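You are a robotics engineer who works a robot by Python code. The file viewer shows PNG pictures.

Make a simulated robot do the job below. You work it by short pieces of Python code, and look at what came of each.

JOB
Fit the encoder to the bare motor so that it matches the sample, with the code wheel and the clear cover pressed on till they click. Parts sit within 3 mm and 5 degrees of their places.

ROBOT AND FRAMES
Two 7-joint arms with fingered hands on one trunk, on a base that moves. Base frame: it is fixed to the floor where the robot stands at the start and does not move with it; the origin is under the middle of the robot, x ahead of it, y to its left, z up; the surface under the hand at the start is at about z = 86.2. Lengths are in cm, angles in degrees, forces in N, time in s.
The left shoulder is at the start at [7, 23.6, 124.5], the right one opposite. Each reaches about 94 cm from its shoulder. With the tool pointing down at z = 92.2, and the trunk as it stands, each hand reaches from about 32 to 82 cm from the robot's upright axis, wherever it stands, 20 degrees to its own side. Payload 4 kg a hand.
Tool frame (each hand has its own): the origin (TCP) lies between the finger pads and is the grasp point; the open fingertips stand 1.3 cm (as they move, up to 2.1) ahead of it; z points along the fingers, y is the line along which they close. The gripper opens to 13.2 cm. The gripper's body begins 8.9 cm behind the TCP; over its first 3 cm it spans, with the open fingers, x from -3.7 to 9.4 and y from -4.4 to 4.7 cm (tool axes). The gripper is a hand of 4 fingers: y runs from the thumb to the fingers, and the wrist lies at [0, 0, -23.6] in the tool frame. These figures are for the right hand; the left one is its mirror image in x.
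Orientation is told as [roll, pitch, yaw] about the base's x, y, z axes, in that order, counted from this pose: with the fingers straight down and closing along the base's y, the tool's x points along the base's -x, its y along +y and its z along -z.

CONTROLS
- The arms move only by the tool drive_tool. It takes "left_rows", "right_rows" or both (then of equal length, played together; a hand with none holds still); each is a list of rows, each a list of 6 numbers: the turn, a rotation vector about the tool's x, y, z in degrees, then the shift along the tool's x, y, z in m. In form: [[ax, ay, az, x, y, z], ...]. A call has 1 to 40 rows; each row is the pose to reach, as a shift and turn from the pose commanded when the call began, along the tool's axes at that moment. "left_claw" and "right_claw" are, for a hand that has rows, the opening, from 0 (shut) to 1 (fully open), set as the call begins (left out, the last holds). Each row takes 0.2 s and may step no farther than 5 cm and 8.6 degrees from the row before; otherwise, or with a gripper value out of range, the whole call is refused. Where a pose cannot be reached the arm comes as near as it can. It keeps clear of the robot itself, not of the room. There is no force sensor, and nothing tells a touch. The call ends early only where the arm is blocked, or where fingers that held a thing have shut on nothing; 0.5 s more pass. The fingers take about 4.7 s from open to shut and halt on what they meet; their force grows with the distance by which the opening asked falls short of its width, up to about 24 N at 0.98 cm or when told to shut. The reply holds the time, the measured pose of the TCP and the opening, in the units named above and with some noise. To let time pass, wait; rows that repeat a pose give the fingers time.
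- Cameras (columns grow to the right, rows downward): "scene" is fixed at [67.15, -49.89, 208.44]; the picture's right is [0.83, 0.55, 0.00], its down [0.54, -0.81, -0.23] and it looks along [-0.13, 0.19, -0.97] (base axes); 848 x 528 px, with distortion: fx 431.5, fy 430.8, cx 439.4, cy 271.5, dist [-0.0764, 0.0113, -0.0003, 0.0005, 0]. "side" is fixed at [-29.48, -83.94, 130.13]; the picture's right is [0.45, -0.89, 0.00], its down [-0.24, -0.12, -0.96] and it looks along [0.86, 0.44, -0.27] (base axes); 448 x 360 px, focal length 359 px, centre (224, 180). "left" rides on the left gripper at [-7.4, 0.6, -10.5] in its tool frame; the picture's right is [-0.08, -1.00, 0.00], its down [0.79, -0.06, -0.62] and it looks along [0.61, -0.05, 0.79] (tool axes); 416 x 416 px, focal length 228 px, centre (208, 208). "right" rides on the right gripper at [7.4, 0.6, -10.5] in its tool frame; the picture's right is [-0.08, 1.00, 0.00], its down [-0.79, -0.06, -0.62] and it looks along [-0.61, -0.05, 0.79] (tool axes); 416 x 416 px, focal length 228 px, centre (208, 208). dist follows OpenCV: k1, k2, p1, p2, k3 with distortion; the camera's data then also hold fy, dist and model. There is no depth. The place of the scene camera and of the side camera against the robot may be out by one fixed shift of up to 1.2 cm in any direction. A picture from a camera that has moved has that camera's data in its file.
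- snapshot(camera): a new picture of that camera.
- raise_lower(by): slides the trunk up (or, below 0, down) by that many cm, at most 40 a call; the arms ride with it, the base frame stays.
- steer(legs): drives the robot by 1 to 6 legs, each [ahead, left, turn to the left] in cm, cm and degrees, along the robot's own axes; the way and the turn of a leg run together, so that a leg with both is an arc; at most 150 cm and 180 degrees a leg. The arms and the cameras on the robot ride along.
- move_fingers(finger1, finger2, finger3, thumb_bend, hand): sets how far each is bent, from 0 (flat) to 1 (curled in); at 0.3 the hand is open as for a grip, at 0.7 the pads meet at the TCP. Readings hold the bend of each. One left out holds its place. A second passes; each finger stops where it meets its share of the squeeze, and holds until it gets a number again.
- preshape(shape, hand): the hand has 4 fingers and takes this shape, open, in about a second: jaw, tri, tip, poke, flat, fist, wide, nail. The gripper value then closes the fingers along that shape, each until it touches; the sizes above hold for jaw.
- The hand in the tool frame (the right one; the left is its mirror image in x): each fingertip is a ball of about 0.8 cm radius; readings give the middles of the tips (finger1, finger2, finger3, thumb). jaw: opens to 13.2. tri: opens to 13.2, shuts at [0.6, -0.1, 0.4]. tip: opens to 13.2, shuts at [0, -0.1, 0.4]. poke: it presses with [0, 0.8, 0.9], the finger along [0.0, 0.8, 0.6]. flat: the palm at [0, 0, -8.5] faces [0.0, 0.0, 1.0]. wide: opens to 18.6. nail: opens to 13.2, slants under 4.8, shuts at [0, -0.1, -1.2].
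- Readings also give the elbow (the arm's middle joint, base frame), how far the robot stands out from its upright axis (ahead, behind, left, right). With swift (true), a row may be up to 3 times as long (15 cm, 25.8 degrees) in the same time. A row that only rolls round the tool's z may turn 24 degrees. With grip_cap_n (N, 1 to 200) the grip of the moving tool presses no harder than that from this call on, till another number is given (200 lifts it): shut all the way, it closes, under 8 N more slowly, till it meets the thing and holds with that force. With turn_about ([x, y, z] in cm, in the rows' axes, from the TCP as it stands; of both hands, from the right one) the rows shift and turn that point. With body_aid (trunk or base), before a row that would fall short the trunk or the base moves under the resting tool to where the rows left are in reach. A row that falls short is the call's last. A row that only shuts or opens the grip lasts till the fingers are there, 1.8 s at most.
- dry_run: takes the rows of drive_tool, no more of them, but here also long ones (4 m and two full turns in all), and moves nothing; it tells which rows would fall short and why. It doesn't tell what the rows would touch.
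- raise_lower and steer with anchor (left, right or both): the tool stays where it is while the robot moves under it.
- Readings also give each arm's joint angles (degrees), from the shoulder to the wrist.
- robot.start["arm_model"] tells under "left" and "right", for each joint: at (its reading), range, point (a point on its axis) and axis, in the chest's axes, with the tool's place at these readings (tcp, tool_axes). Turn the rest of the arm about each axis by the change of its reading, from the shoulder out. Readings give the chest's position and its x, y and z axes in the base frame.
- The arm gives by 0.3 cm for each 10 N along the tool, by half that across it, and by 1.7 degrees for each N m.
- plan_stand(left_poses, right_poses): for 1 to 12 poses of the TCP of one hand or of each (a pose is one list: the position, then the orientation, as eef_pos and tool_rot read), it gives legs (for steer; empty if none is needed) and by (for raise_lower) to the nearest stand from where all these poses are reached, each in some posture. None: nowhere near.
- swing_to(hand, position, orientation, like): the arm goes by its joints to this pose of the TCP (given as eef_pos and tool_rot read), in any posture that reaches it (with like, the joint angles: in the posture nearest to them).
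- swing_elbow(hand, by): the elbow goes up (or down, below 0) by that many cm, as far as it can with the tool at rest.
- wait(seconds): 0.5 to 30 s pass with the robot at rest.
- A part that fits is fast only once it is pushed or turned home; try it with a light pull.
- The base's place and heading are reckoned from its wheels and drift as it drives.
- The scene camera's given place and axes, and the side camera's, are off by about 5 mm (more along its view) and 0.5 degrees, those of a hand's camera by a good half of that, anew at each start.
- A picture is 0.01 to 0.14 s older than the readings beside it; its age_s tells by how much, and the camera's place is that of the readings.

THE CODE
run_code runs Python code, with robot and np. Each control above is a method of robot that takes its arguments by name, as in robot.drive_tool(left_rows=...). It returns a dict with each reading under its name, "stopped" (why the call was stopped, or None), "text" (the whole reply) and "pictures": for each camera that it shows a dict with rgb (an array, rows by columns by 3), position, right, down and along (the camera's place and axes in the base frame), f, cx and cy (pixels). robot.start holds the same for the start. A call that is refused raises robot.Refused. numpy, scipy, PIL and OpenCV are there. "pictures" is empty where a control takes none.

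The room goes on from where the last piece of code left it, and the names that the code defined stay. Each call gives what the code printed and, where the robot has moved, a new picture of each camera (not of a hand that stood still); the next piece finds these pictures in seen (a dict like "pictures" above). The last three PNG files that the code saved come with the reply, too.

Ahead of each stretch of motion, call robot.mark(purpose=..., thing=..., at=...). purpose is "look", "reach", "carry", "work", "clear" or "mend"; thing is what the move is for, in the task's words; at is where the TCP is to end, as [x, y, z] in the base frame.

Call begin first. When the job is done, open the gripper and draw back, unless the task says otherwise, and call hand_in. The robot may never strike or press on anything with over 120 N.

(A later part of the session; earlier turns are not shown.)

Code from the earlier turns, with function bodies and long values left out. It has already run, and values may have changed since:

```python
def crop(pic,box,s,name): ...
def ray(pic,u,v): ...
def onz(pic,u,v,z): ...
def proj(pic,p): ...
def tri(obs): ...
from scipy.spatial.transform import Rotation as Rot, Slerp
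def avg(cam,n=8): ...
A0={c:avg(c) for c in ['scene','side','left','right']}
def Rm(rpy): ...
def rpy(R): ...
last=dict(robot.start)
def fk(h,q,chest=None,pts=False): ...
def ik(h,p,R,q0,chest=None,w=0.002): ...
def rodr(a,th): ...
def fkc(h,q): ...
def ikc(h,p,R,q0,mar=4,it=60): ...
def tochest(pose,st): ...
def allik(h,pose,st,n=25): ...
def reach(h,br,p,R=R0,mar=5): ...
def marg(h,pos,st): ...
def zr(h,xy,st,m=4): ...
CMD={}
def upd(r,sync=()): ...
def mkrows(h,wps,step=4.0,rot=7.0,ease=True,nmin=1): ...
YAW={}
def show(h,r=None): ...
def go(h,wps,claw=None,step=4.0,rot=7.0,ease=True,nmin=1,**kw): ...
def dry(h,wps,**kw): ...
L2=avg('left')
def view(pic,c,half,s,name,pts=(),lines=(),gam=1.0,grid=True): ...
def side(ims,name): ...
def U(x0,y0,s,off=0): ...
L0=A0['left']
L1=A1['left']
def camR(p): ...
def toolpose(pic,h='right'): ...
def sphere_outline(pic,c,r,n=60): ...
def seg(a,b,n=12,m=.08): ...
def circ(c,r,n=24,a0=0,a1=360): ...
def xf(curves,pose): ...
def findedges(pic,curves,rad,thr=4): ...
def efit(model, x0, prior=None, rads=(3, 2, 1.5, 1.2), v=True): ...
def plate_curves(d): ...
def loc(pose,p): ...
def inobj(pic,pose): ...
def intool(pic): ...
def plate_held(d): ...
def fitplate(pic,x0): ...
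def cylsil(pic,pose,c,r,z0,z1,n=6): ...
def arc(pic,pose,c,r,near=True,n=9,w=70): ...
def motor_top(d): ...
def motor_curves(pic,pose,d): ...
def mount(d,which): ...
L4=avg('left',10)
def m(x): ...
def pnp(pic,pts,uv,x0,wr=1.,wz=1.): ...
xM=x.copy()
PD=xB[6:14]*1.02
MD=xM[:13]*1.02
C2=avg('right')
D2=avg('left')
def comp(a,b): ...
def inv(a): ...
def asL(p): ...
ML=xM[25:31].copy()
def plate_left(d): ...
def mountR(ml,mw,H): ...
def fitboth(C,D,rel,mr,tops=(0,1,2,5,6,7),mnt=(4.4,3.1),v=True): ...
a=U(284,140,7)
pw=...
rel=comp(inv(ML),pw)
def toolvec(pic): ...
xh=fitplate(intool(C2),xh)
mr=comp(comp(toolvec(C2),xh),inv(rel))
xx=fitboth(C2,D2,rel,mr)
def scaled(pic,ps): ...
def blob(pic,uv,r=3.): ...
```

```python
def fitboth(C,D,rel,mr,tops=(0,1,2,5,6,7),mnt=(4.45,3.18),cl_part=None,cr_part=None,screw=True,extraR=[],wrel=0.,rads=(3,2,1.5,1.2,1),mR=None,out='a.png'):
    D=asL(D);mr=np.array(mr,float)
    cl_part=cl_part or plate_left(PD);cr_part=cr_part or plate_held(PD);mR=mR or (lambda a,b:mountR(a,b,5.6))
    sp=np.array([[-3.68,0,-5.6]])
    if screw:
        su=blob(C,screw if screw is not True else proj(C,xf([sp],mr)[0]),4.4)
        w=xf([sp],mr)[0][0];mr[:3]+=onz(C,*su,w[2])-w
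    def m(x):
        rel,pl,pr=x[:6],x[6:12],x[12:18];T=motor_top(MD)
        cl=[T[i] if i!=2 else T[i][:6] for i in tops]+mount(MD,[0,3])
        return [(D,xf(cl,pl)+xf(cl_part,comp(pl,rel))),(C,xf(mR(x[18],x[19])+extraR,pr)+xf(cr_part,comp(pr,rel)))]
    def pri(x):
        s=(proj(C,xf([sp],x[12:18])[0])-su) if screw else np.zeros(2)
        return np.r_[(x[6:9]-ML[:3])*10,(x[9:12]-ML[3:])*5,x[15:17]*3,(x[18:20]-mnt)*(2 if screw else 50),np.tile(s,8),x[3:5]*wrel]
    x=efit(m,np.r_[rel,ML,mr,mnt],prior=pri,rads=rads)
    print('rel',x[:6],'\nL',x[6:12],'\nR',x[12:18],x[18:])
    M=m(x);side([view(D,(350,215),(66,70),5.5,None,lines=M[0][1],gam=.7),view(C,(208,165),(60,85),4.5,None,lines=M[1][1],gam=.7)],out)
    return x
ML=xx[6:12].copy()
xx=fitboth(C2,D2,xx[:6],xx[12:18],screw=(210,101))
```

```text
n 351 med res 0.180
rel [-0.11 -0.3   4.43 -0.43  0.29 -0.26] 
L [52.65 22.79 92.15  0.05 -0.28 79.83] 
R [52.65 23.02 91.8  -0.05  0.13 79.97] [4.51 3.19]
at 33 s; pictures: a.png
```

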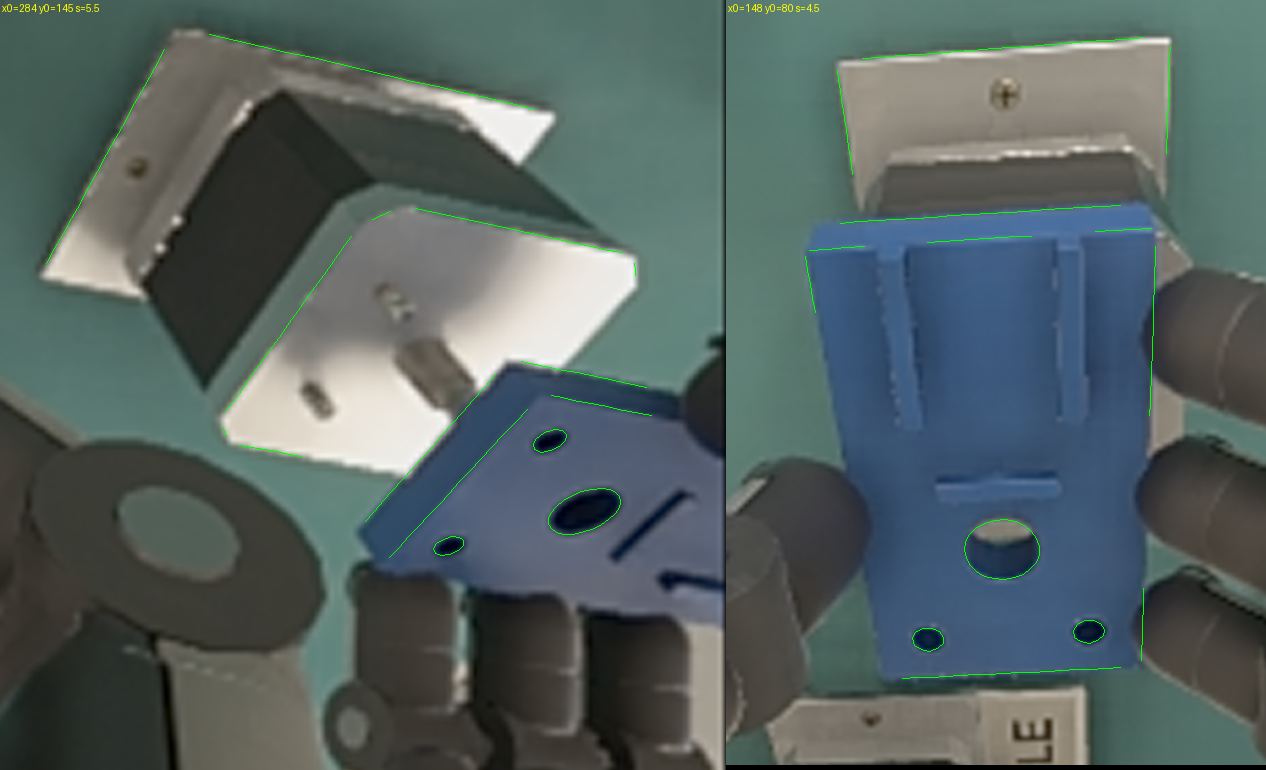

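```python
MY=79.9
def mv(d): return Rot.from_euler('z',MY,degrees=True).apply(d)
def cur(h='right'):
    e=rpy(CMD[h][1]); e[2]+=360*round((YAW[h]-e[2])/360); return np.r_[CMD[h][0],e]
def mstep(d,dr=(0,0,0)):
    c=cur();R=Rot.from_rotvec(np.radians(mv(dr))).as_matrix()@Rm(c[3:]);e=rpy(R);e[2]+=360*round((c[5]-e[2])/360)
    return np.r_[c[:3]+mv(d),e]
r=go('right',[mstep([.11,.30,-.5],[.3,-.2,.15]),mstep([.11,.30,-1.95],[.3,-.2,.15])],step=0.6)
C3=avg('right');D3=avg('left');print(cur())
xx=fitboth(C3,D3,[0,0,2.48,0,0,0],xx[12:18],tops=(0,1,6,7))
side([view(C3,(210,205),25,14,None,gam=.7),view(D3,(365,215),25,14,None,gam=.7)],'b.png')
```

```text
t 34.6 right [52.33, 21.87, 95.3] [0.1, -0.2, 80.6] open 3.38 q [87.5, -9.2, -123.4, 70.5, -57.5, 7.9, 18.9] elb [49.75, -2.98, 141.33] chest [6.71, 0.54, 144.54] stopped: None
[52.22 21.96 95.25  0.3  -0.2  80.75]
n 333 med res 0.193
rel [-0.06  0.04  2.46  1.74 -0.03 -0.06] 
L [52.64 22.79 92.18  0.01 -0.43 79.83] 
R [52.6  23.08 91.78 -0.17  0.17 79.89] [4.54 3.18]
at 35 s; pictures: scene, right, side, a.png, b.png
```

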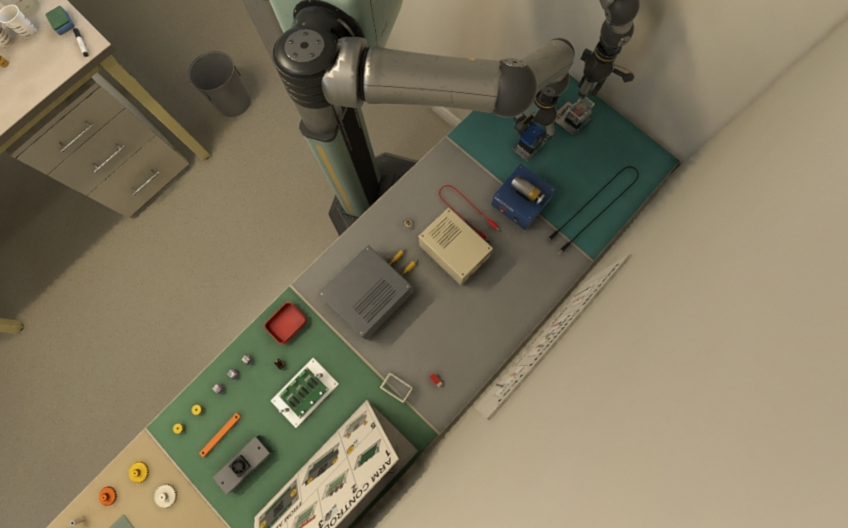

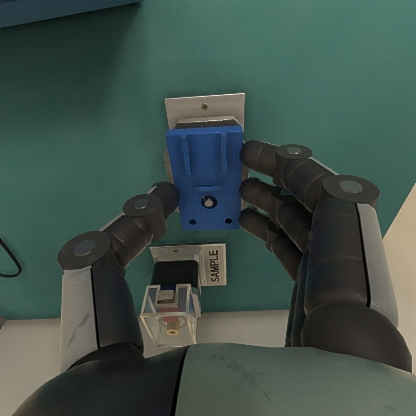

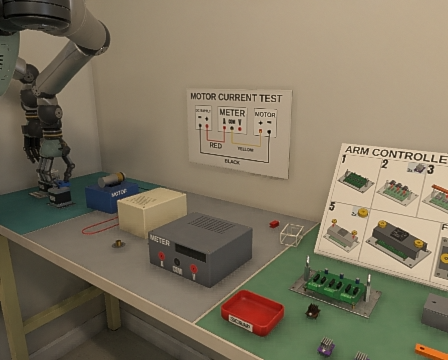

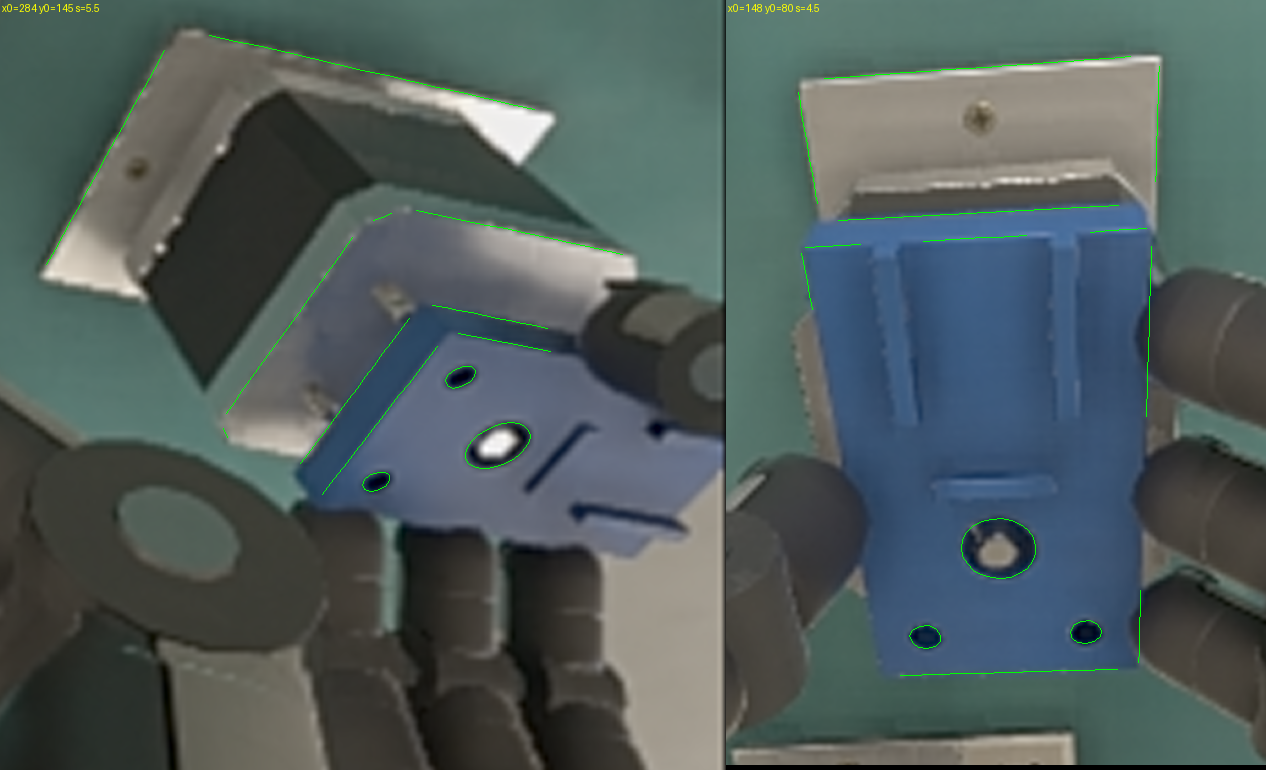

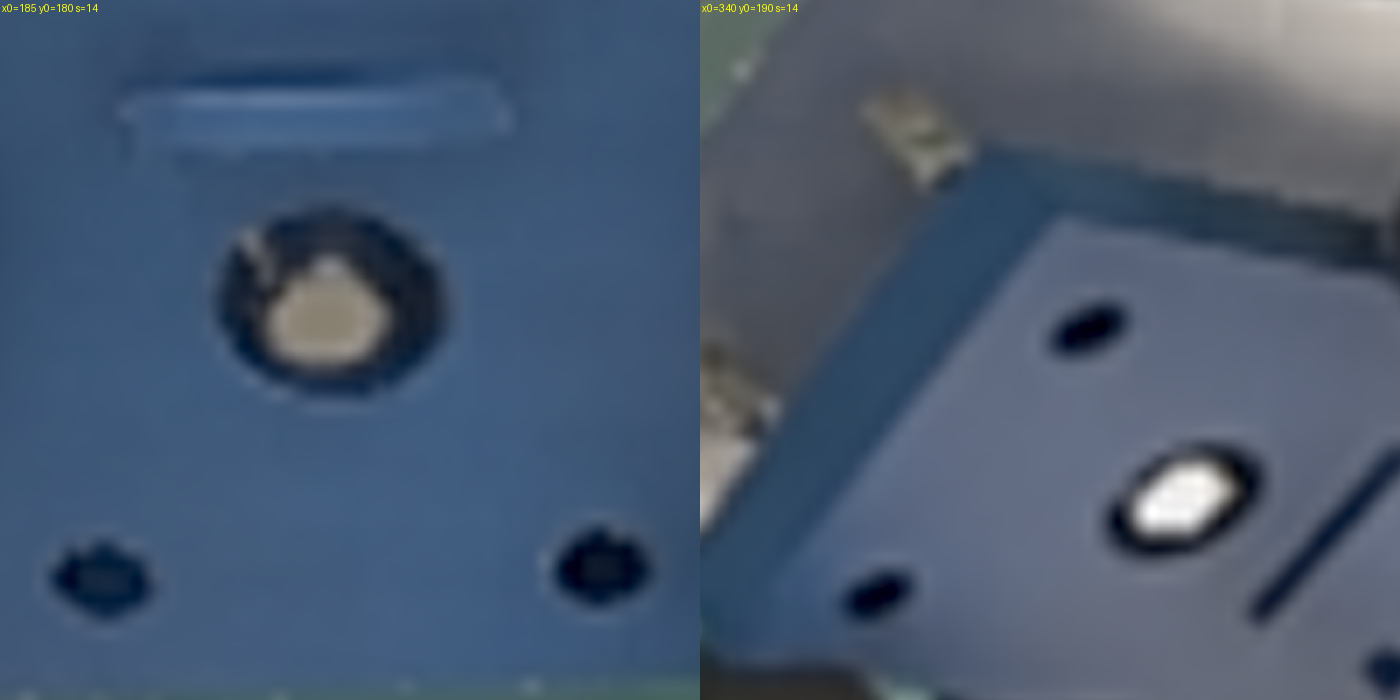

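```python
r=go('right',[mstep([.05,-.03,-.3],[-1,0,0]),mstep([.05,-.03,-1.68],[-1,0,0])],step=0.45)
C4=avg('right');D4=avg('left');print(cur())
xx=fitboth(C4,D4,[0,0,.82,0,0,0],xx[12:18],tops=(6,7))
side([view(C4,(210,205),25,14,None,gam=.7),view(D4,(355,205),25,14,None,gam=.7)],'b.png')
```

```text
t 36.0 right [52.51, 22.04, 93.7] [-0.6, -0.2, 80.6] open 3.35 q [85.6, -10.4, -124.6, 68.0, -56.8, 7.1, 18.2] elb [48.91, -2.51, 140.15] chest [6.64, 0.47, 144.38] stopped: None
[52.26 22.   93.57 -0.7  -0.19 80.75]
n 276 med res 0.196
rel [-0.02 -0.05  0.96  0.93  2.55  0.29] 
L [52.66 22.83 92.15 -0.03 -0.23 79.82] 
R [52.49 23.09 91.92  0.03  0.01 80.07] [4.52 3.15]
at 36 s; pictures: scene, right, side, a.png, b.png
```

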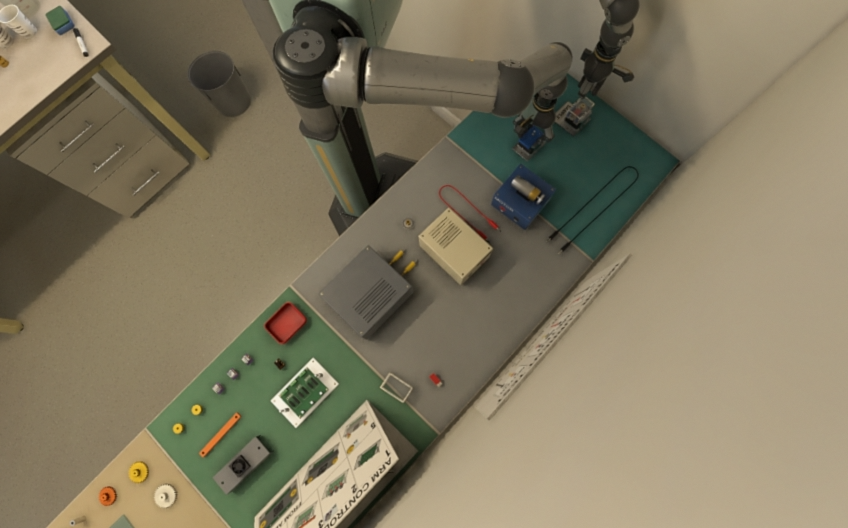

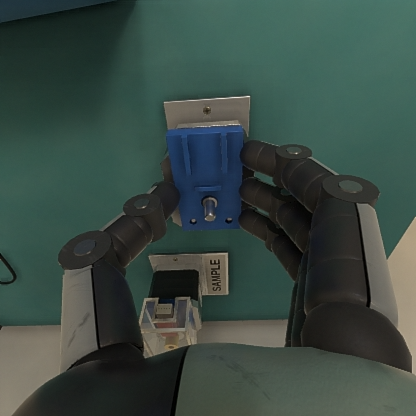

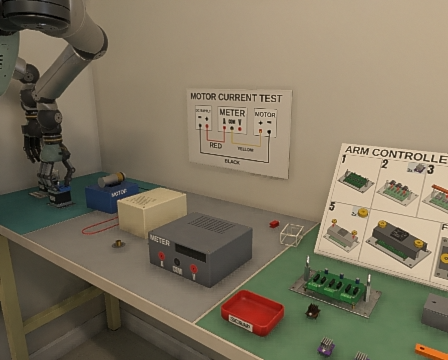

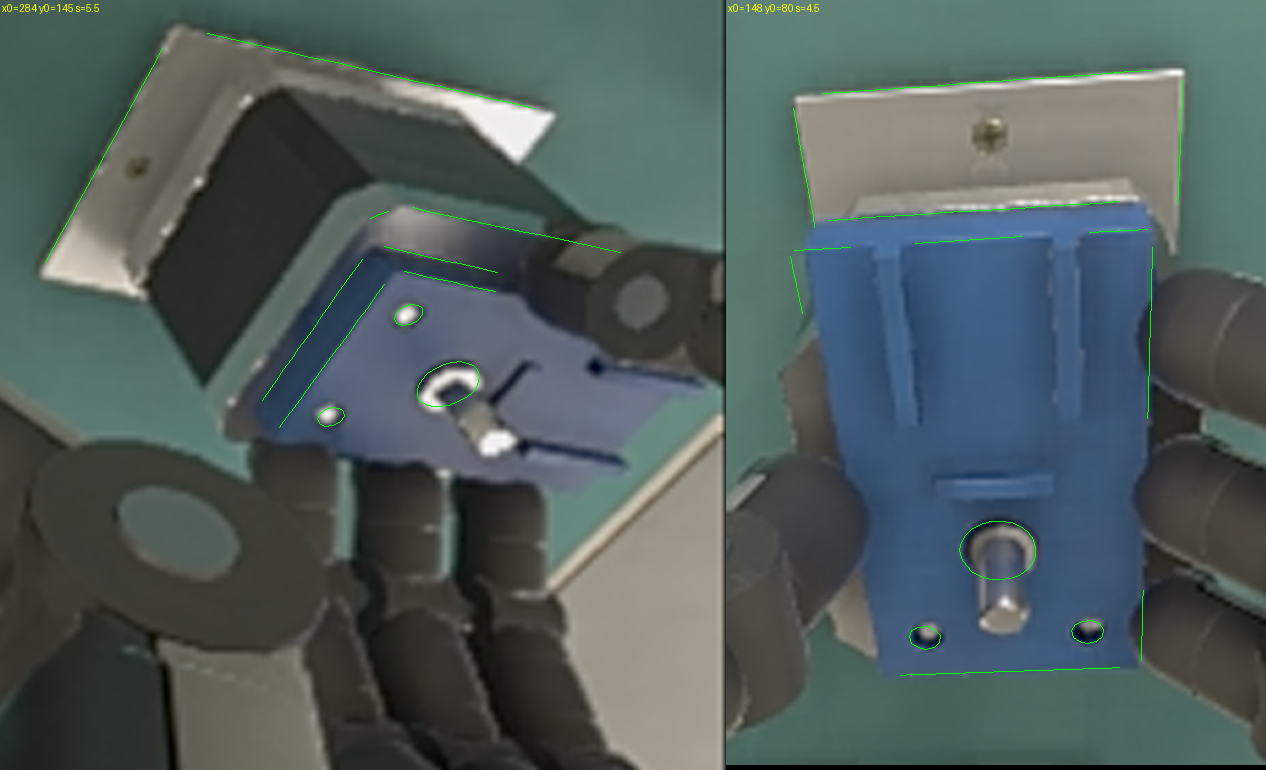

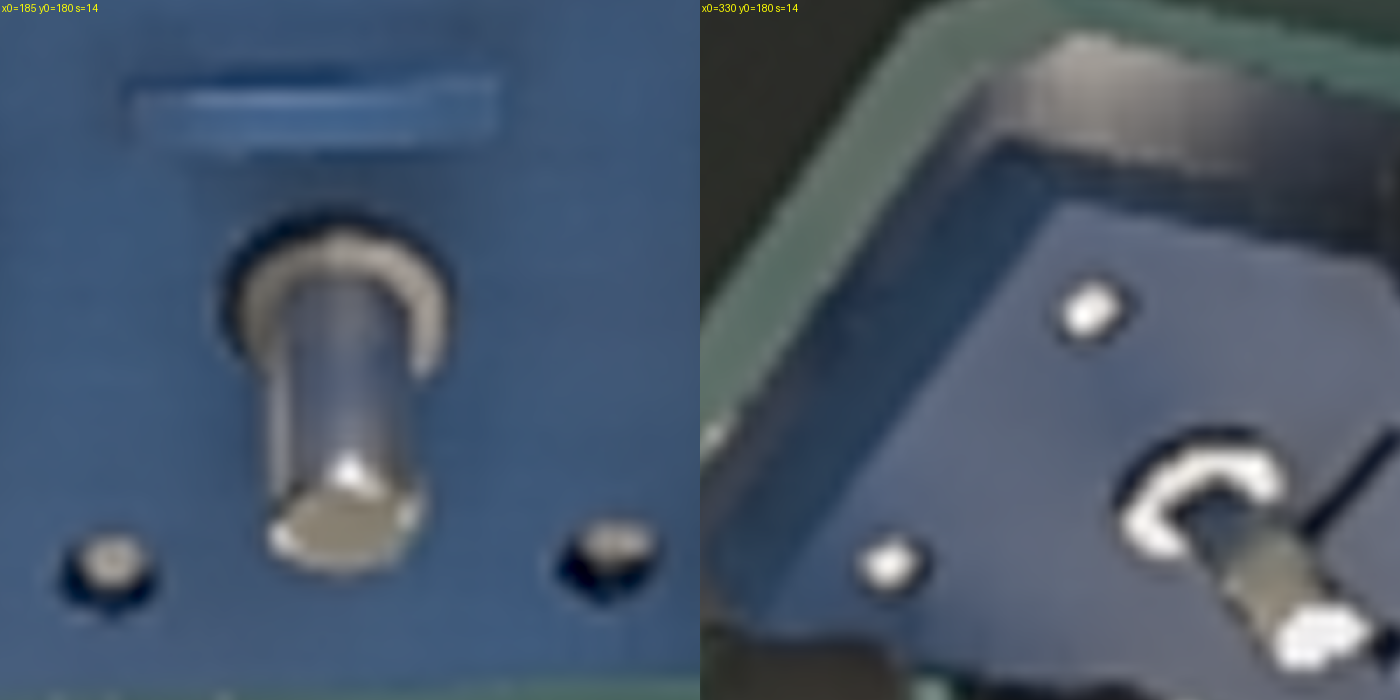

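```python
r=go('right',[mstep([0,0.02,-.14])],ease=False)
robot.mark(purpose='clear',thing='encoder base plate',at=[52,20.5,98])
c=cur();cB=c.copy()
r=go('right',[c],claw=0.42,ease=False)
r=go('right',[[c[0],c[1]-.1,96,0,0,80.7],[51.5,18,98.5,0,0,80]],step=2.5)
C5=avg('right');D5=avg('left')
side([view(C5,(210,170),60,6,None,gam=.7),view(D5,(355,205),55,6,None,gam=.7)],'b.png')
print(onz(L1,298,179,86.8),onz(L0,312,171,86.8),onz(A0['right'],326,45,86.8))
r=dry('right',[[43,6,98,0,0,50],[36.5,-11,95,0,0,15],[36,-19.5,91,0,0,15],[36,-19.5,87.7,0,0,15]])
```

```text
t 36.3 right [52.51, 22.04, 93.67] [-0.6, -0.2, 80.6] open 3.35 q [85.5, -10.4, -124.6, 67.9, -56.8, 7.1, 18.1] elb [48.91, -2.51, 140.15] chest [6.63, 0.46, 144.38] stopped: None
t 38.0 right [52.41, 22.06, 93.45] [-0.6, -0.2, 80.6] open 5.67 q [85.3, -10.4, -124.8, 67.7, -56.6, 7.0, 18.1] elb [48.93, -2.21, 140.01] chest [6.58, 0.61, 144.54] stopped: None
t 39.4 right [51.62, 18.08, 98.52] [-0.4, 0.1, 80.2] open 5.62 q [91.6, -1.7, -120.1, 83.9, -60.2, 4.1, 22.9] elb [51.67, -6.78, 143.98] chest [6.59, 0.6, 144.54] stopped: None
[ 35.65 -18.94  86.8 ] [ 35.85 -18.86  86.8 ] [ 36.24 -19.62  86.8 ]
17 every row is in reach
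right fingertips at the last pose, as now bent (base frame): [[32.9, -16.6, 87.2], [35.1, -16.0, 87.2], [37.4, -15.4, 87.2], [37.0, -23.0, 87.4]]
at 39 s; pictures: scene, right, side, b.png
```

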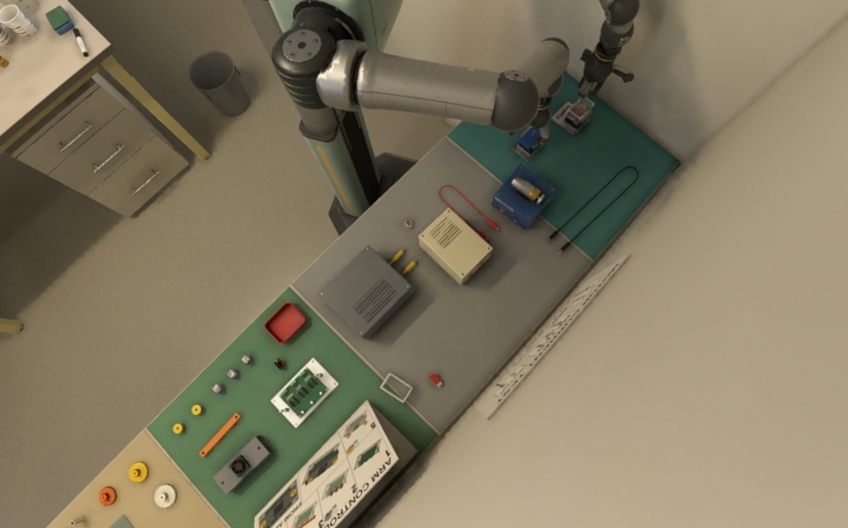

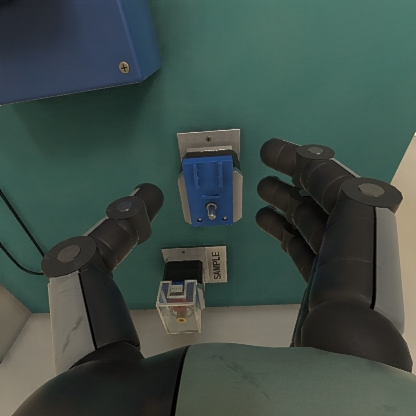

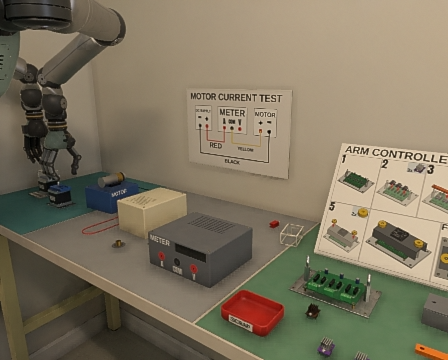

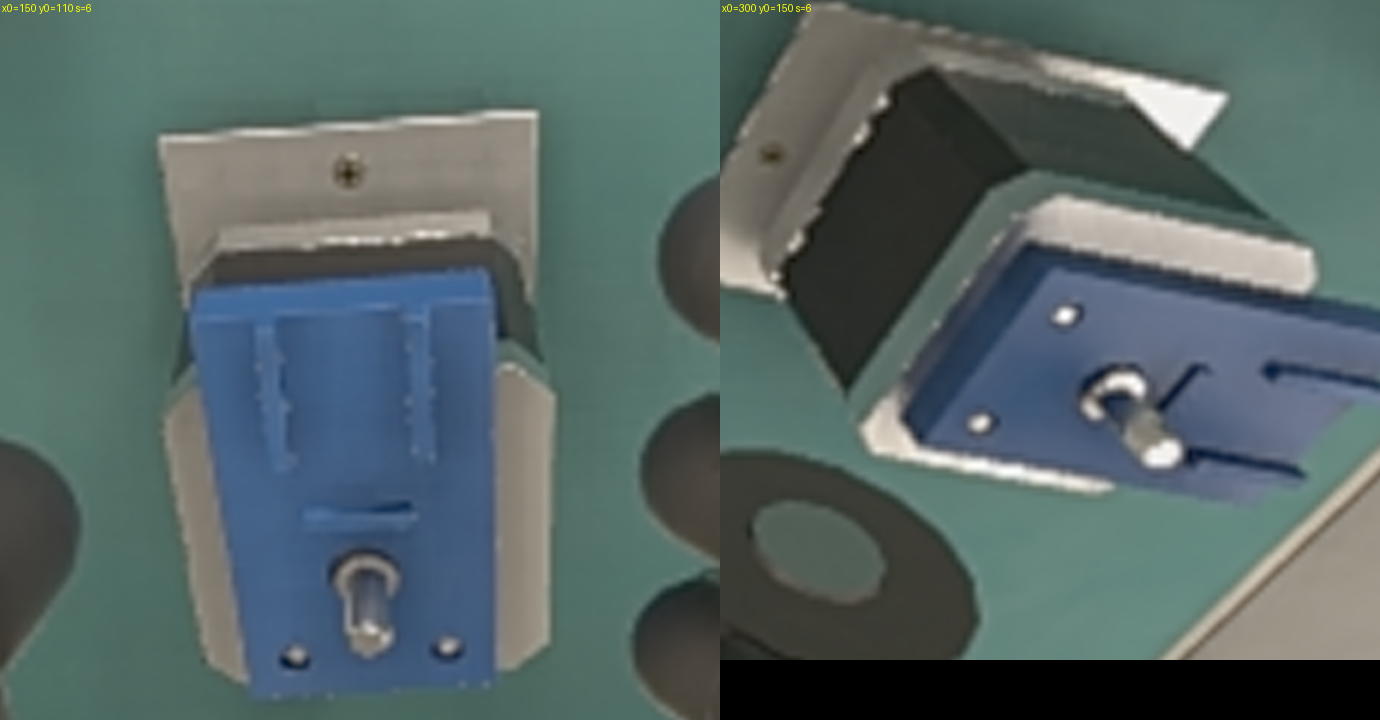

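```python
T_=motor_top(MD)
pc=plate_curves(PD);pl=plate_left(PD)
xx=fitboth(C5,D5,[0,0,.82,0,0,0],xx[12:18],tops=(0,1,2,5,6,7),cl_part=pl[:2]+[seg([2.38,-2,-.82],[-4,-2,-.82],20),seg([2.38,2,0],[-1,2,0],12)],cr_part=pc[:6]+pc[9:],extraR=[T_[2],T_[3],T_[5],T_[6]])
PLATE=xx[:6].copy();ML=xx[6:12].copy()
robot.mark(purpose='reach',thing='code wheel',at=[36,-19.3,87.8])
r=go('right',[[43,6,98,0,0,50],[35.5,-13,95,0,0,12]],claw=1.0)
r=upd(robot.preshape(shape='tip',hand='right'));print(r['right_fingertips'])
W1=avg('right');view(W1,[36,-19.2,86.8],40,10,'b.png',gam=.7)
```

```text
n 335 med res 0.115
rel [ 0.05 -0.05  0.87 -0.72  0.3   0.12] 
L [52.63 22.8  92.13  0.   -0.45 79.84] 
R [52.52 23.16 91.77 -0.12 -0.02 80.06] [4.54 3.2 ]
t 43.0 right [35.52, -12.93, 95.18] [0.2, 0.1, 11.9] open 13.12 q [76.3, 47.0, -124.0, 137.5, -63.8, -38.2, 89.1] elb [49.72, -35.97, 136.48] chest [6.6, 0.19, 144.47] stopped: None
[[2.33, 10.07, -0.97], [0.07, 7.44, 0.51], [-2.29, 9.78, -0.88], [-0.01, -7.66, 0.25]]
at 44 s; pictures: scene, right, side, a.png, b.png
```

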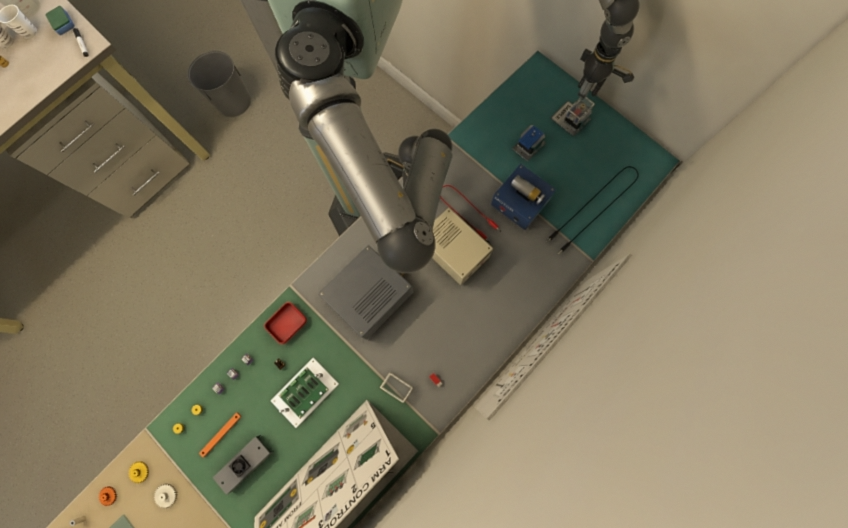

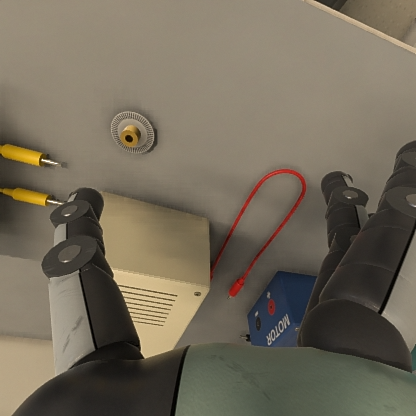

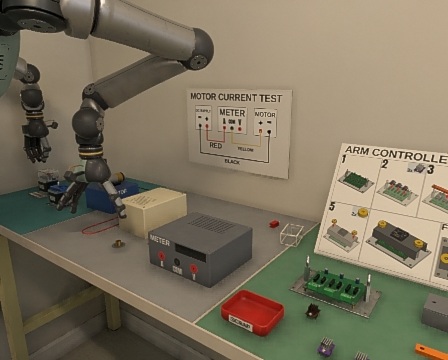

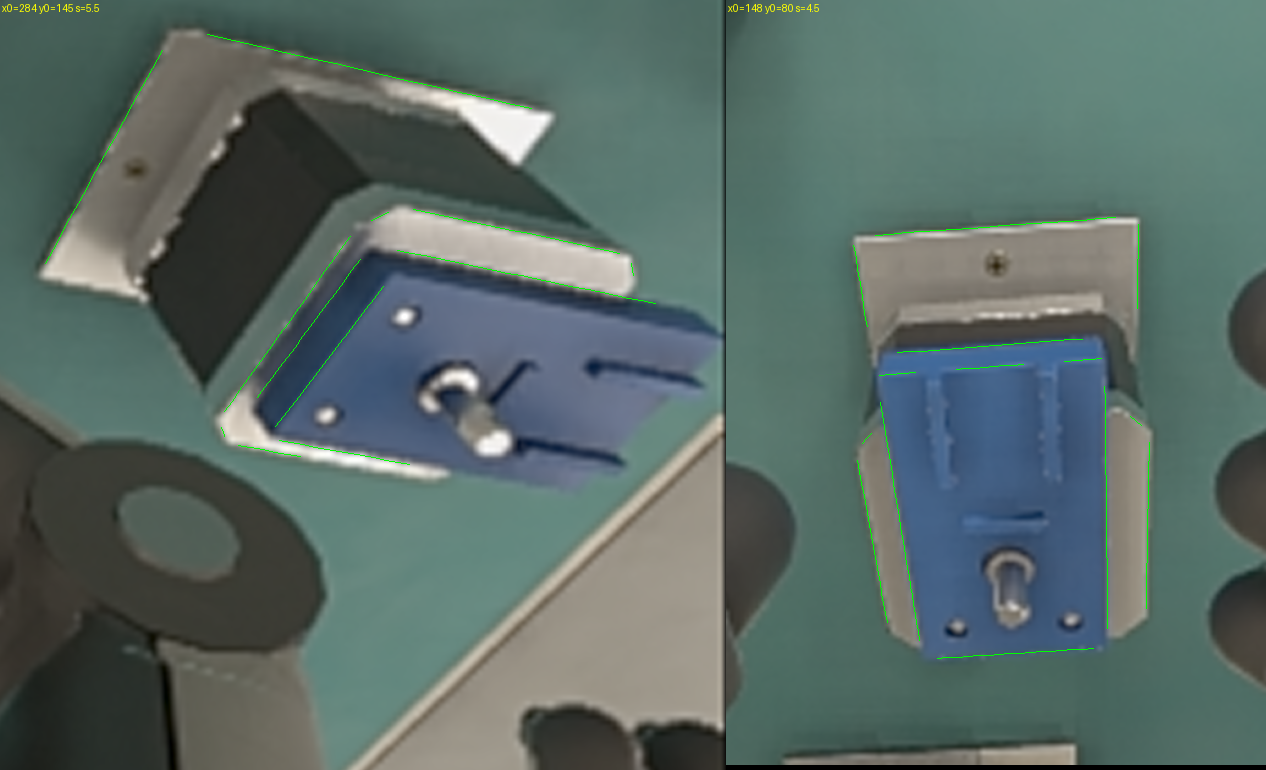

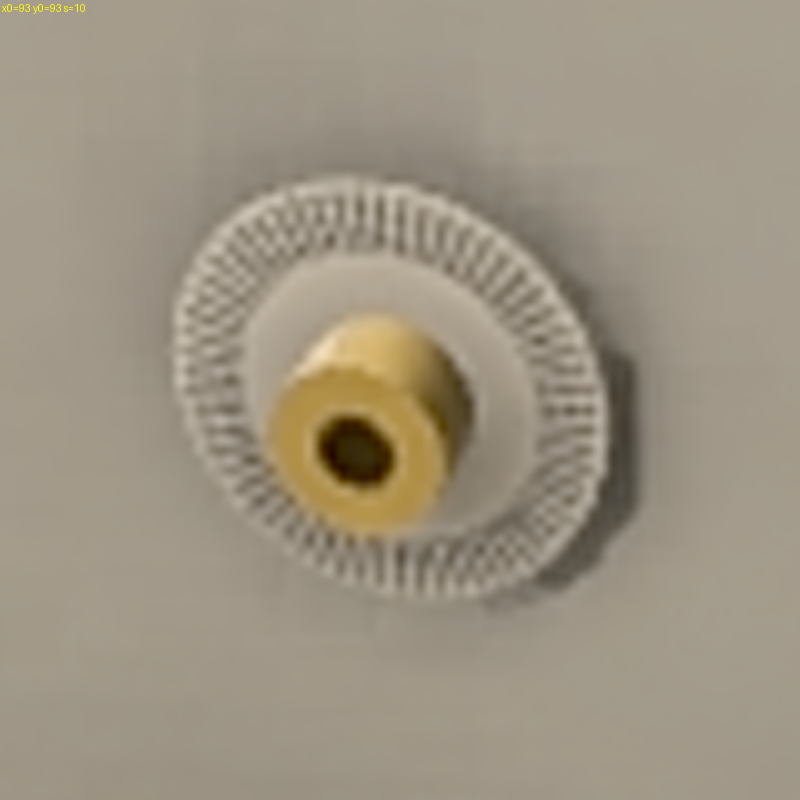

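```python
DELTA=np.array([.32,-.12,-.27])
def cal(pic):
    q=dict(pic);Rt=camR(pic)@camR(intool(pic)).T;q['position']=pic['position']+Rt@DELTA;return q
def caltool(pic):
    q=intool(pic);q['position']=q['position']+DELTA;return q
def wheel_curves(pic,pose,d,disc=((0,360),)):
    rh,rb,rd,h=d
    return [circ([0,0,0],rh,30),circ([0,0,0],rb,20)]+[circ([0,0,-h],rd,max(4,int((b-a)/7)),a,b) for a,b in disc]
q=cal(W1);a=U(93,93,10)
print(onz(q,*a(392,388),86.5),[onz(q,*a(357,451),z) for z in(87.6,87.8,88)])
x=efit(lambda x:[(q,xf(wheel_curves(q,None,x[3:]),np.r_[x[:3],0,0,0]))],np.r_[onz(q,*a(357,451),87.8),.72,.32,1.8,1.3],prior=lambda x:np.r_[(x[2]-x[6]-86.5)*20])
print(x);xw=x.copy()
r=go('right',[[x[0]-.5,x[1],91,0,0,12]],claw=0.3,nmin=14)
print(r['right_fingertips'])
W2=avg('right');view(cal(W2),x[:3],(70,60),8,'b.png',gam=.7,lines=xf(wheel_curves(q,None,x[3:]),np.r_[x[:3],0,0,0]))
```

```text
[ 35.81 -19.56  86.5 ] [array([ 35.95, -19.58,  87.6 ]), array([ 35.87, -19.52,  87.8 ]), array([ 35.78, -19.46,  88.  ])]
n 102 med res 0.186
[ 35.88 -19.53  87.8    0.7    0.3    1.81   1.3 ]
t 47.2 right [35.52, -19.51, 90.99] [0.2, 0.1, 11.9] open 4.08 q [67.4, 63.7, -124.2, 132.6, -49.8, -42.0, 61.0] elb [43.41, -44.68, 135.77] chest [6.61, 0.19, 144.43] stopped: None
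[[2.27, 10.25, -1.23], [0.04, 2.7, 0.52], [-2.36, 9.93, -0.96], [-0.01, -2.94, 0.27]]
at 47 s; pictures: scene, right, side, b.png
```

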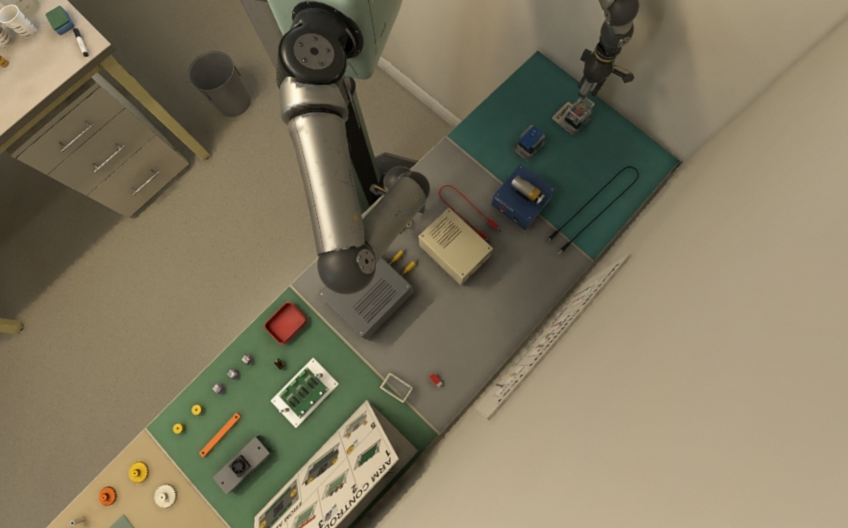

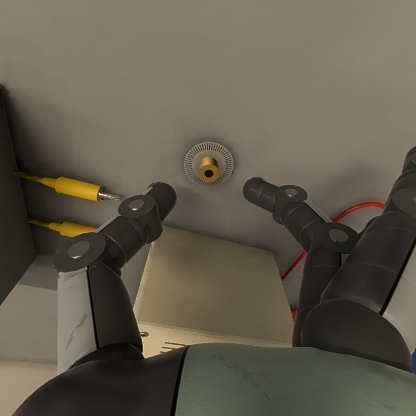

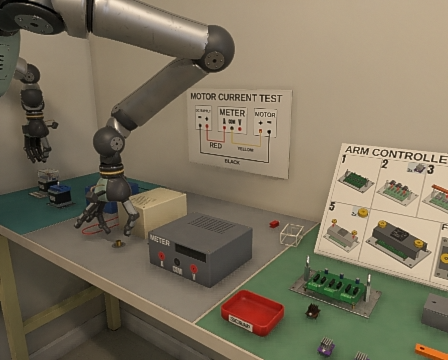

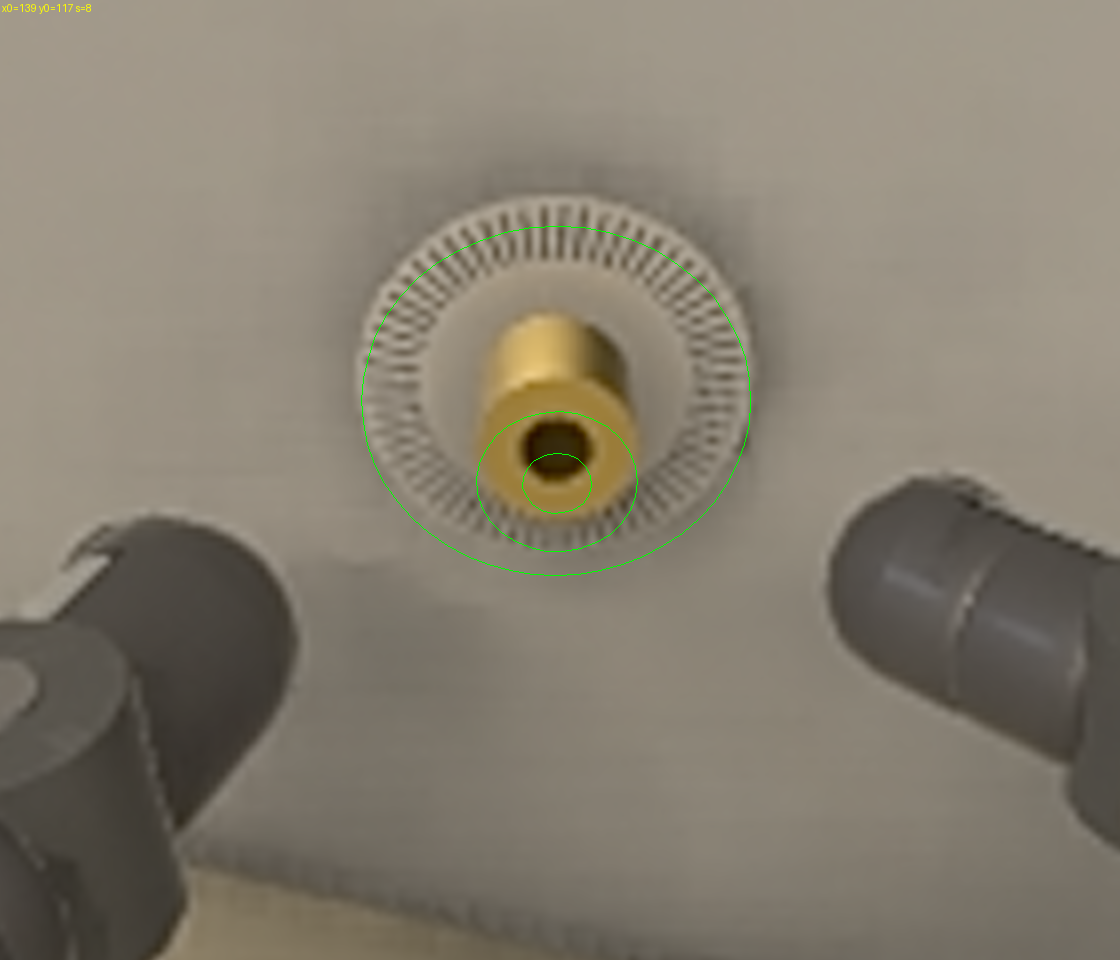

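```python
def bestpose(pic):
    tv=toolvec(pic);Rs=Rot.from_matrix([Rot.from_euler('xyz',tv[3:],degrees=True).as_matrix(),Rm(last['right_tool_rot']),Rm(last['right_tool_rot'])]).mean()
    return np.r_[(tv[:3]+2*np.array(last['right_eef_pos']))/3,Rs.as_euler('xyz',degrees=True)]
def world(pic):
    tv=bestpose(pic);q=inobj(caltool(pic),inv(tv));q['tv']=tv;return q
print(toolvec(W1),toolvec(W2))
q=world(W2);a=U(139,117,8)
x=efit(lambda x:[(q,xf(wheel_curves(q,None,x[3:],((60,300),)),np.r_[x[:3],0,0,12]))],np.r_[onz(q,*a(557,450),87.75),.71,.31,1.82,1.3],prior=lambda x:np.r_[(x[2]-x[6]-86.43)*20],rads=(1.5,1,.8))
print(x);WD=x[3:].copy()
off=np.array(last['right_eef_pos'])-cur()[:3];print(off)
Rg=Rm([3,0,12]);tgt=np.r_[x[:2],87.45]-Rg@np.array([0,-.12,.4]);print(tgt)
r=go('right',[np.r_[tgt[:2]-[.05,0],89.3,3,0,12],np.r_[tgt-[.05,0,0],3,0,12]],claw=0.21,step=1.5)
print(r['right_fingertips'])
W3=avg('right');q=world(W3);view(q,x[:3],(60,50),9,'b.png',gam=.7,lines=xf(wheel_curves(q,None,x[3:]),np.r_[x[:3],0,0,0]))
```

```text
[  35.74  -12.88   95.22  179.78   -0.03 -168.08] [  35.46  -19.52   90.85  179.76   -0.07 -168.15]
n 84 med res 0.100
[ 35.74 -19.57  87.62   0.7    0.31   1.85   1.19]
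[ 0.14  0.02 -0.01]
[ 35.72 -19.47  87.86]
t 48.3 right [35.7, -19.26, 87.87] [3.2, 0.1, 11.8] open 2.83 q [62.9, 64.9, -124.4, 127.3, -38.8, -39.8, 49.8] elb [42.37, -45.44, 135.26] chest [6.62, 0.2, 144.43] stopped: None
[[2.32, 10.06, -1.1], [-0.04, 1.88, 0.37], [-2.27, 9.82, -0.79], [0.04, -2.29, 0.34]]
at 48 s; pictures: scene, right, side, b.png
```

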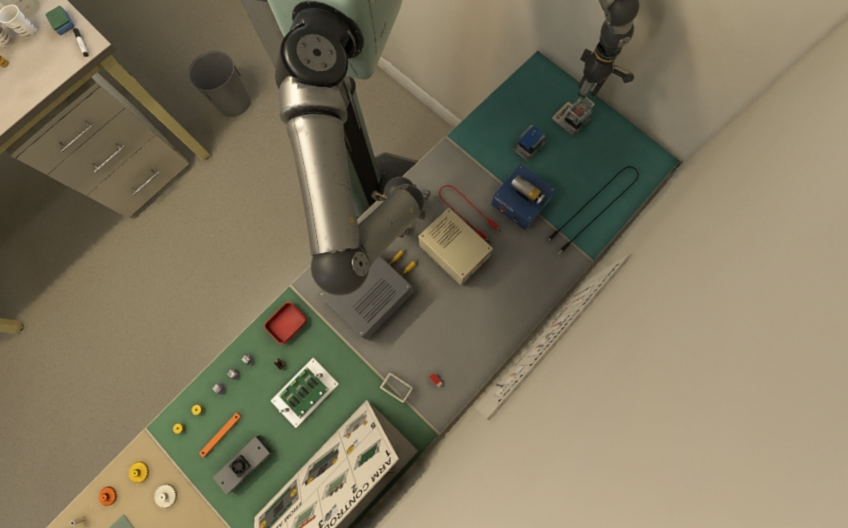

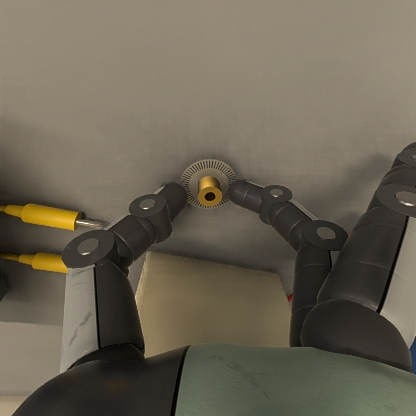

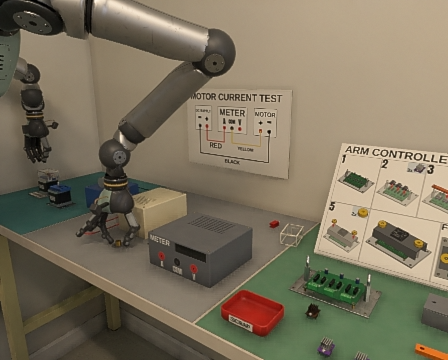

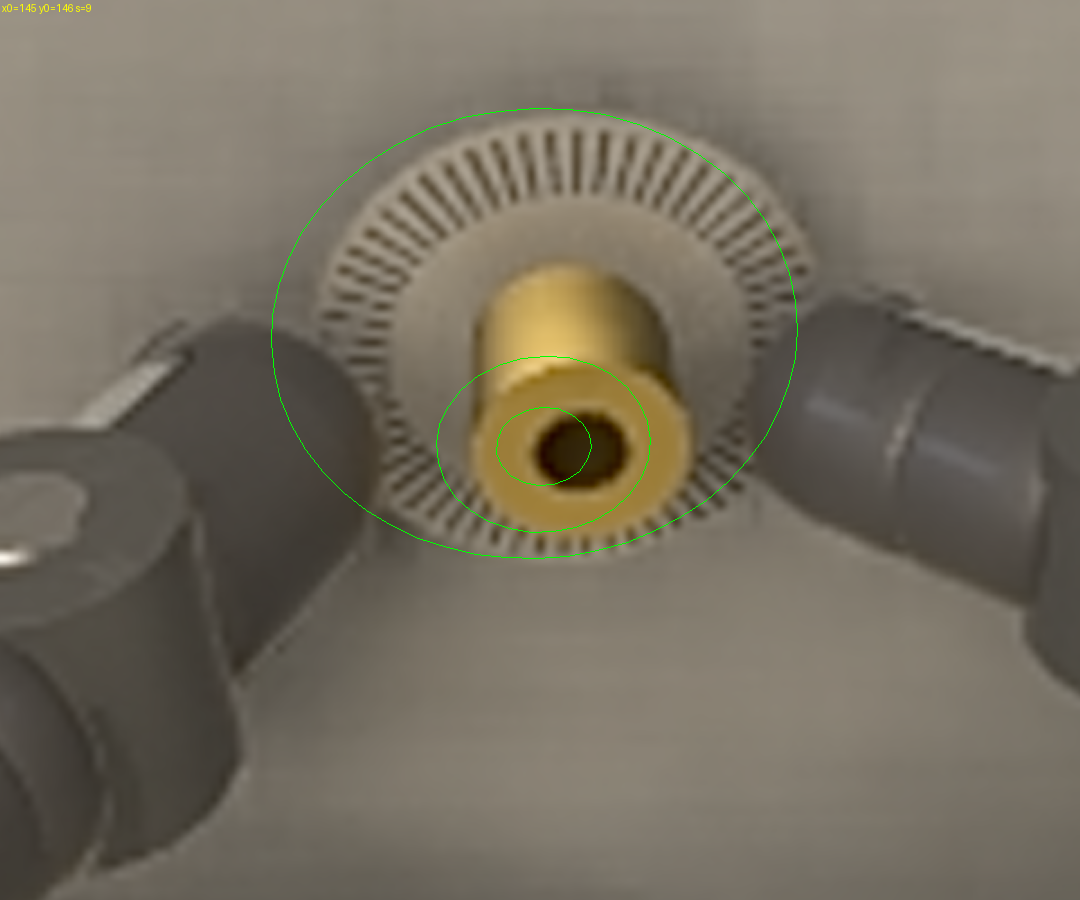

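```python
def wheel_held(d):
    rh,rb,rd,h=d
    return [circ([0,0,0],rh,14,120,240),circ([0,0,0],rh,14,-60,60),circ([0,0,0],rh,5,70,110),circ([0,0,0],rh,5,250,290),circ([0,0,0],rb,20),circ([0,0,-h],rd,24,120,240),circ([0,0,-h],rh,12,120,240)]
def fitwheel(pic,x0,wt=0.):
    q=caltool(pic);x0=np.array(x0,float)
    x=efit(lambda x:[(q,xf(wheel_held(WD),np.r_[x,180]))],x0[:5],prior=lambda x:(x[3:5]-x0[3:5])*wt,rads=(2,1.2,1,.8));return np.r_[x,180]
q=caltool(W3);a=U(145,146,9);h=onz(q,*a(581,451),.24)
x=efit(lambda x:[(q,xf(wheel_held(x[2:]),np.r_[x[:2],.24,177,0,180]))],np.r_[h[:2],WD],rads=(1.2,1,.8));print(x);WD=x[2:].copy();xw0=np.r_[x[:2],.24,177,0,180]
c=cur()+[.05,.04,-.1,0,0,0]
r=go('right',[c],claw=0.0,ease=False,grip_cap_n=15)
print(r['right_fingertips'])
W4=avg('right');print(fitwheel(W4,xw0))
robot.mark(purpose='carry',thing='code wheel',at=[52.6,22.8,95])
if last['right_opening']>0.8:
    r=go('right',[c+[0,0.3,2.2,0,0,0]],step=1.0,ease=False)
W5=avg('right');xw=fitwheel(W5,xw0);print(xw)
side([view(W4,(208,190),40,9,None,gam=.7),view(caltool(W5),(208,190),40,9,None,gam=.7,lines=xf(wheel_held(WD),xw))],'a.png')
```

```text
n 93 med res 0.099
[-0.04 -0.04  0.71  0.31  1.84  1.19]
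t 49.0 right [35.85, -19.25, 87.94] [3.2, 0.0, 11.8] open 2.31 q [62.9, 64.8, -124.3, 127.3, -38.9, -39.8, 50.0] elb [42.37, -45.44, 135.26] chest [6.58, 0.19, 144.44] stopped: None
[[2.27, 10.09, -1.03], [0.05, 1.68, 0.44], [-2.26, 10.05, -1.08], [0.03, -2.01, 0.28]]
n 94 med res 0.098
[ -0.08  -0.16   0.21 178.15  -0.26 180.  ]
t 50.1 right [35.79, -19.25, 90.02] [3.2, 0.0, 11.8] open 1.89 q [65.0, 66.3, -123.2, 130.7, -43.4, -39.9, 53.2] elb [41.85, -45.65, 136.11] chest [6.6, 0.17, 144.43] stopped: None
n 48 med res 0.374
[  0.1    0.04   0.   163.94   0.62 180.  ]
at 50 s; pictures: scene, right, side, a.png
```

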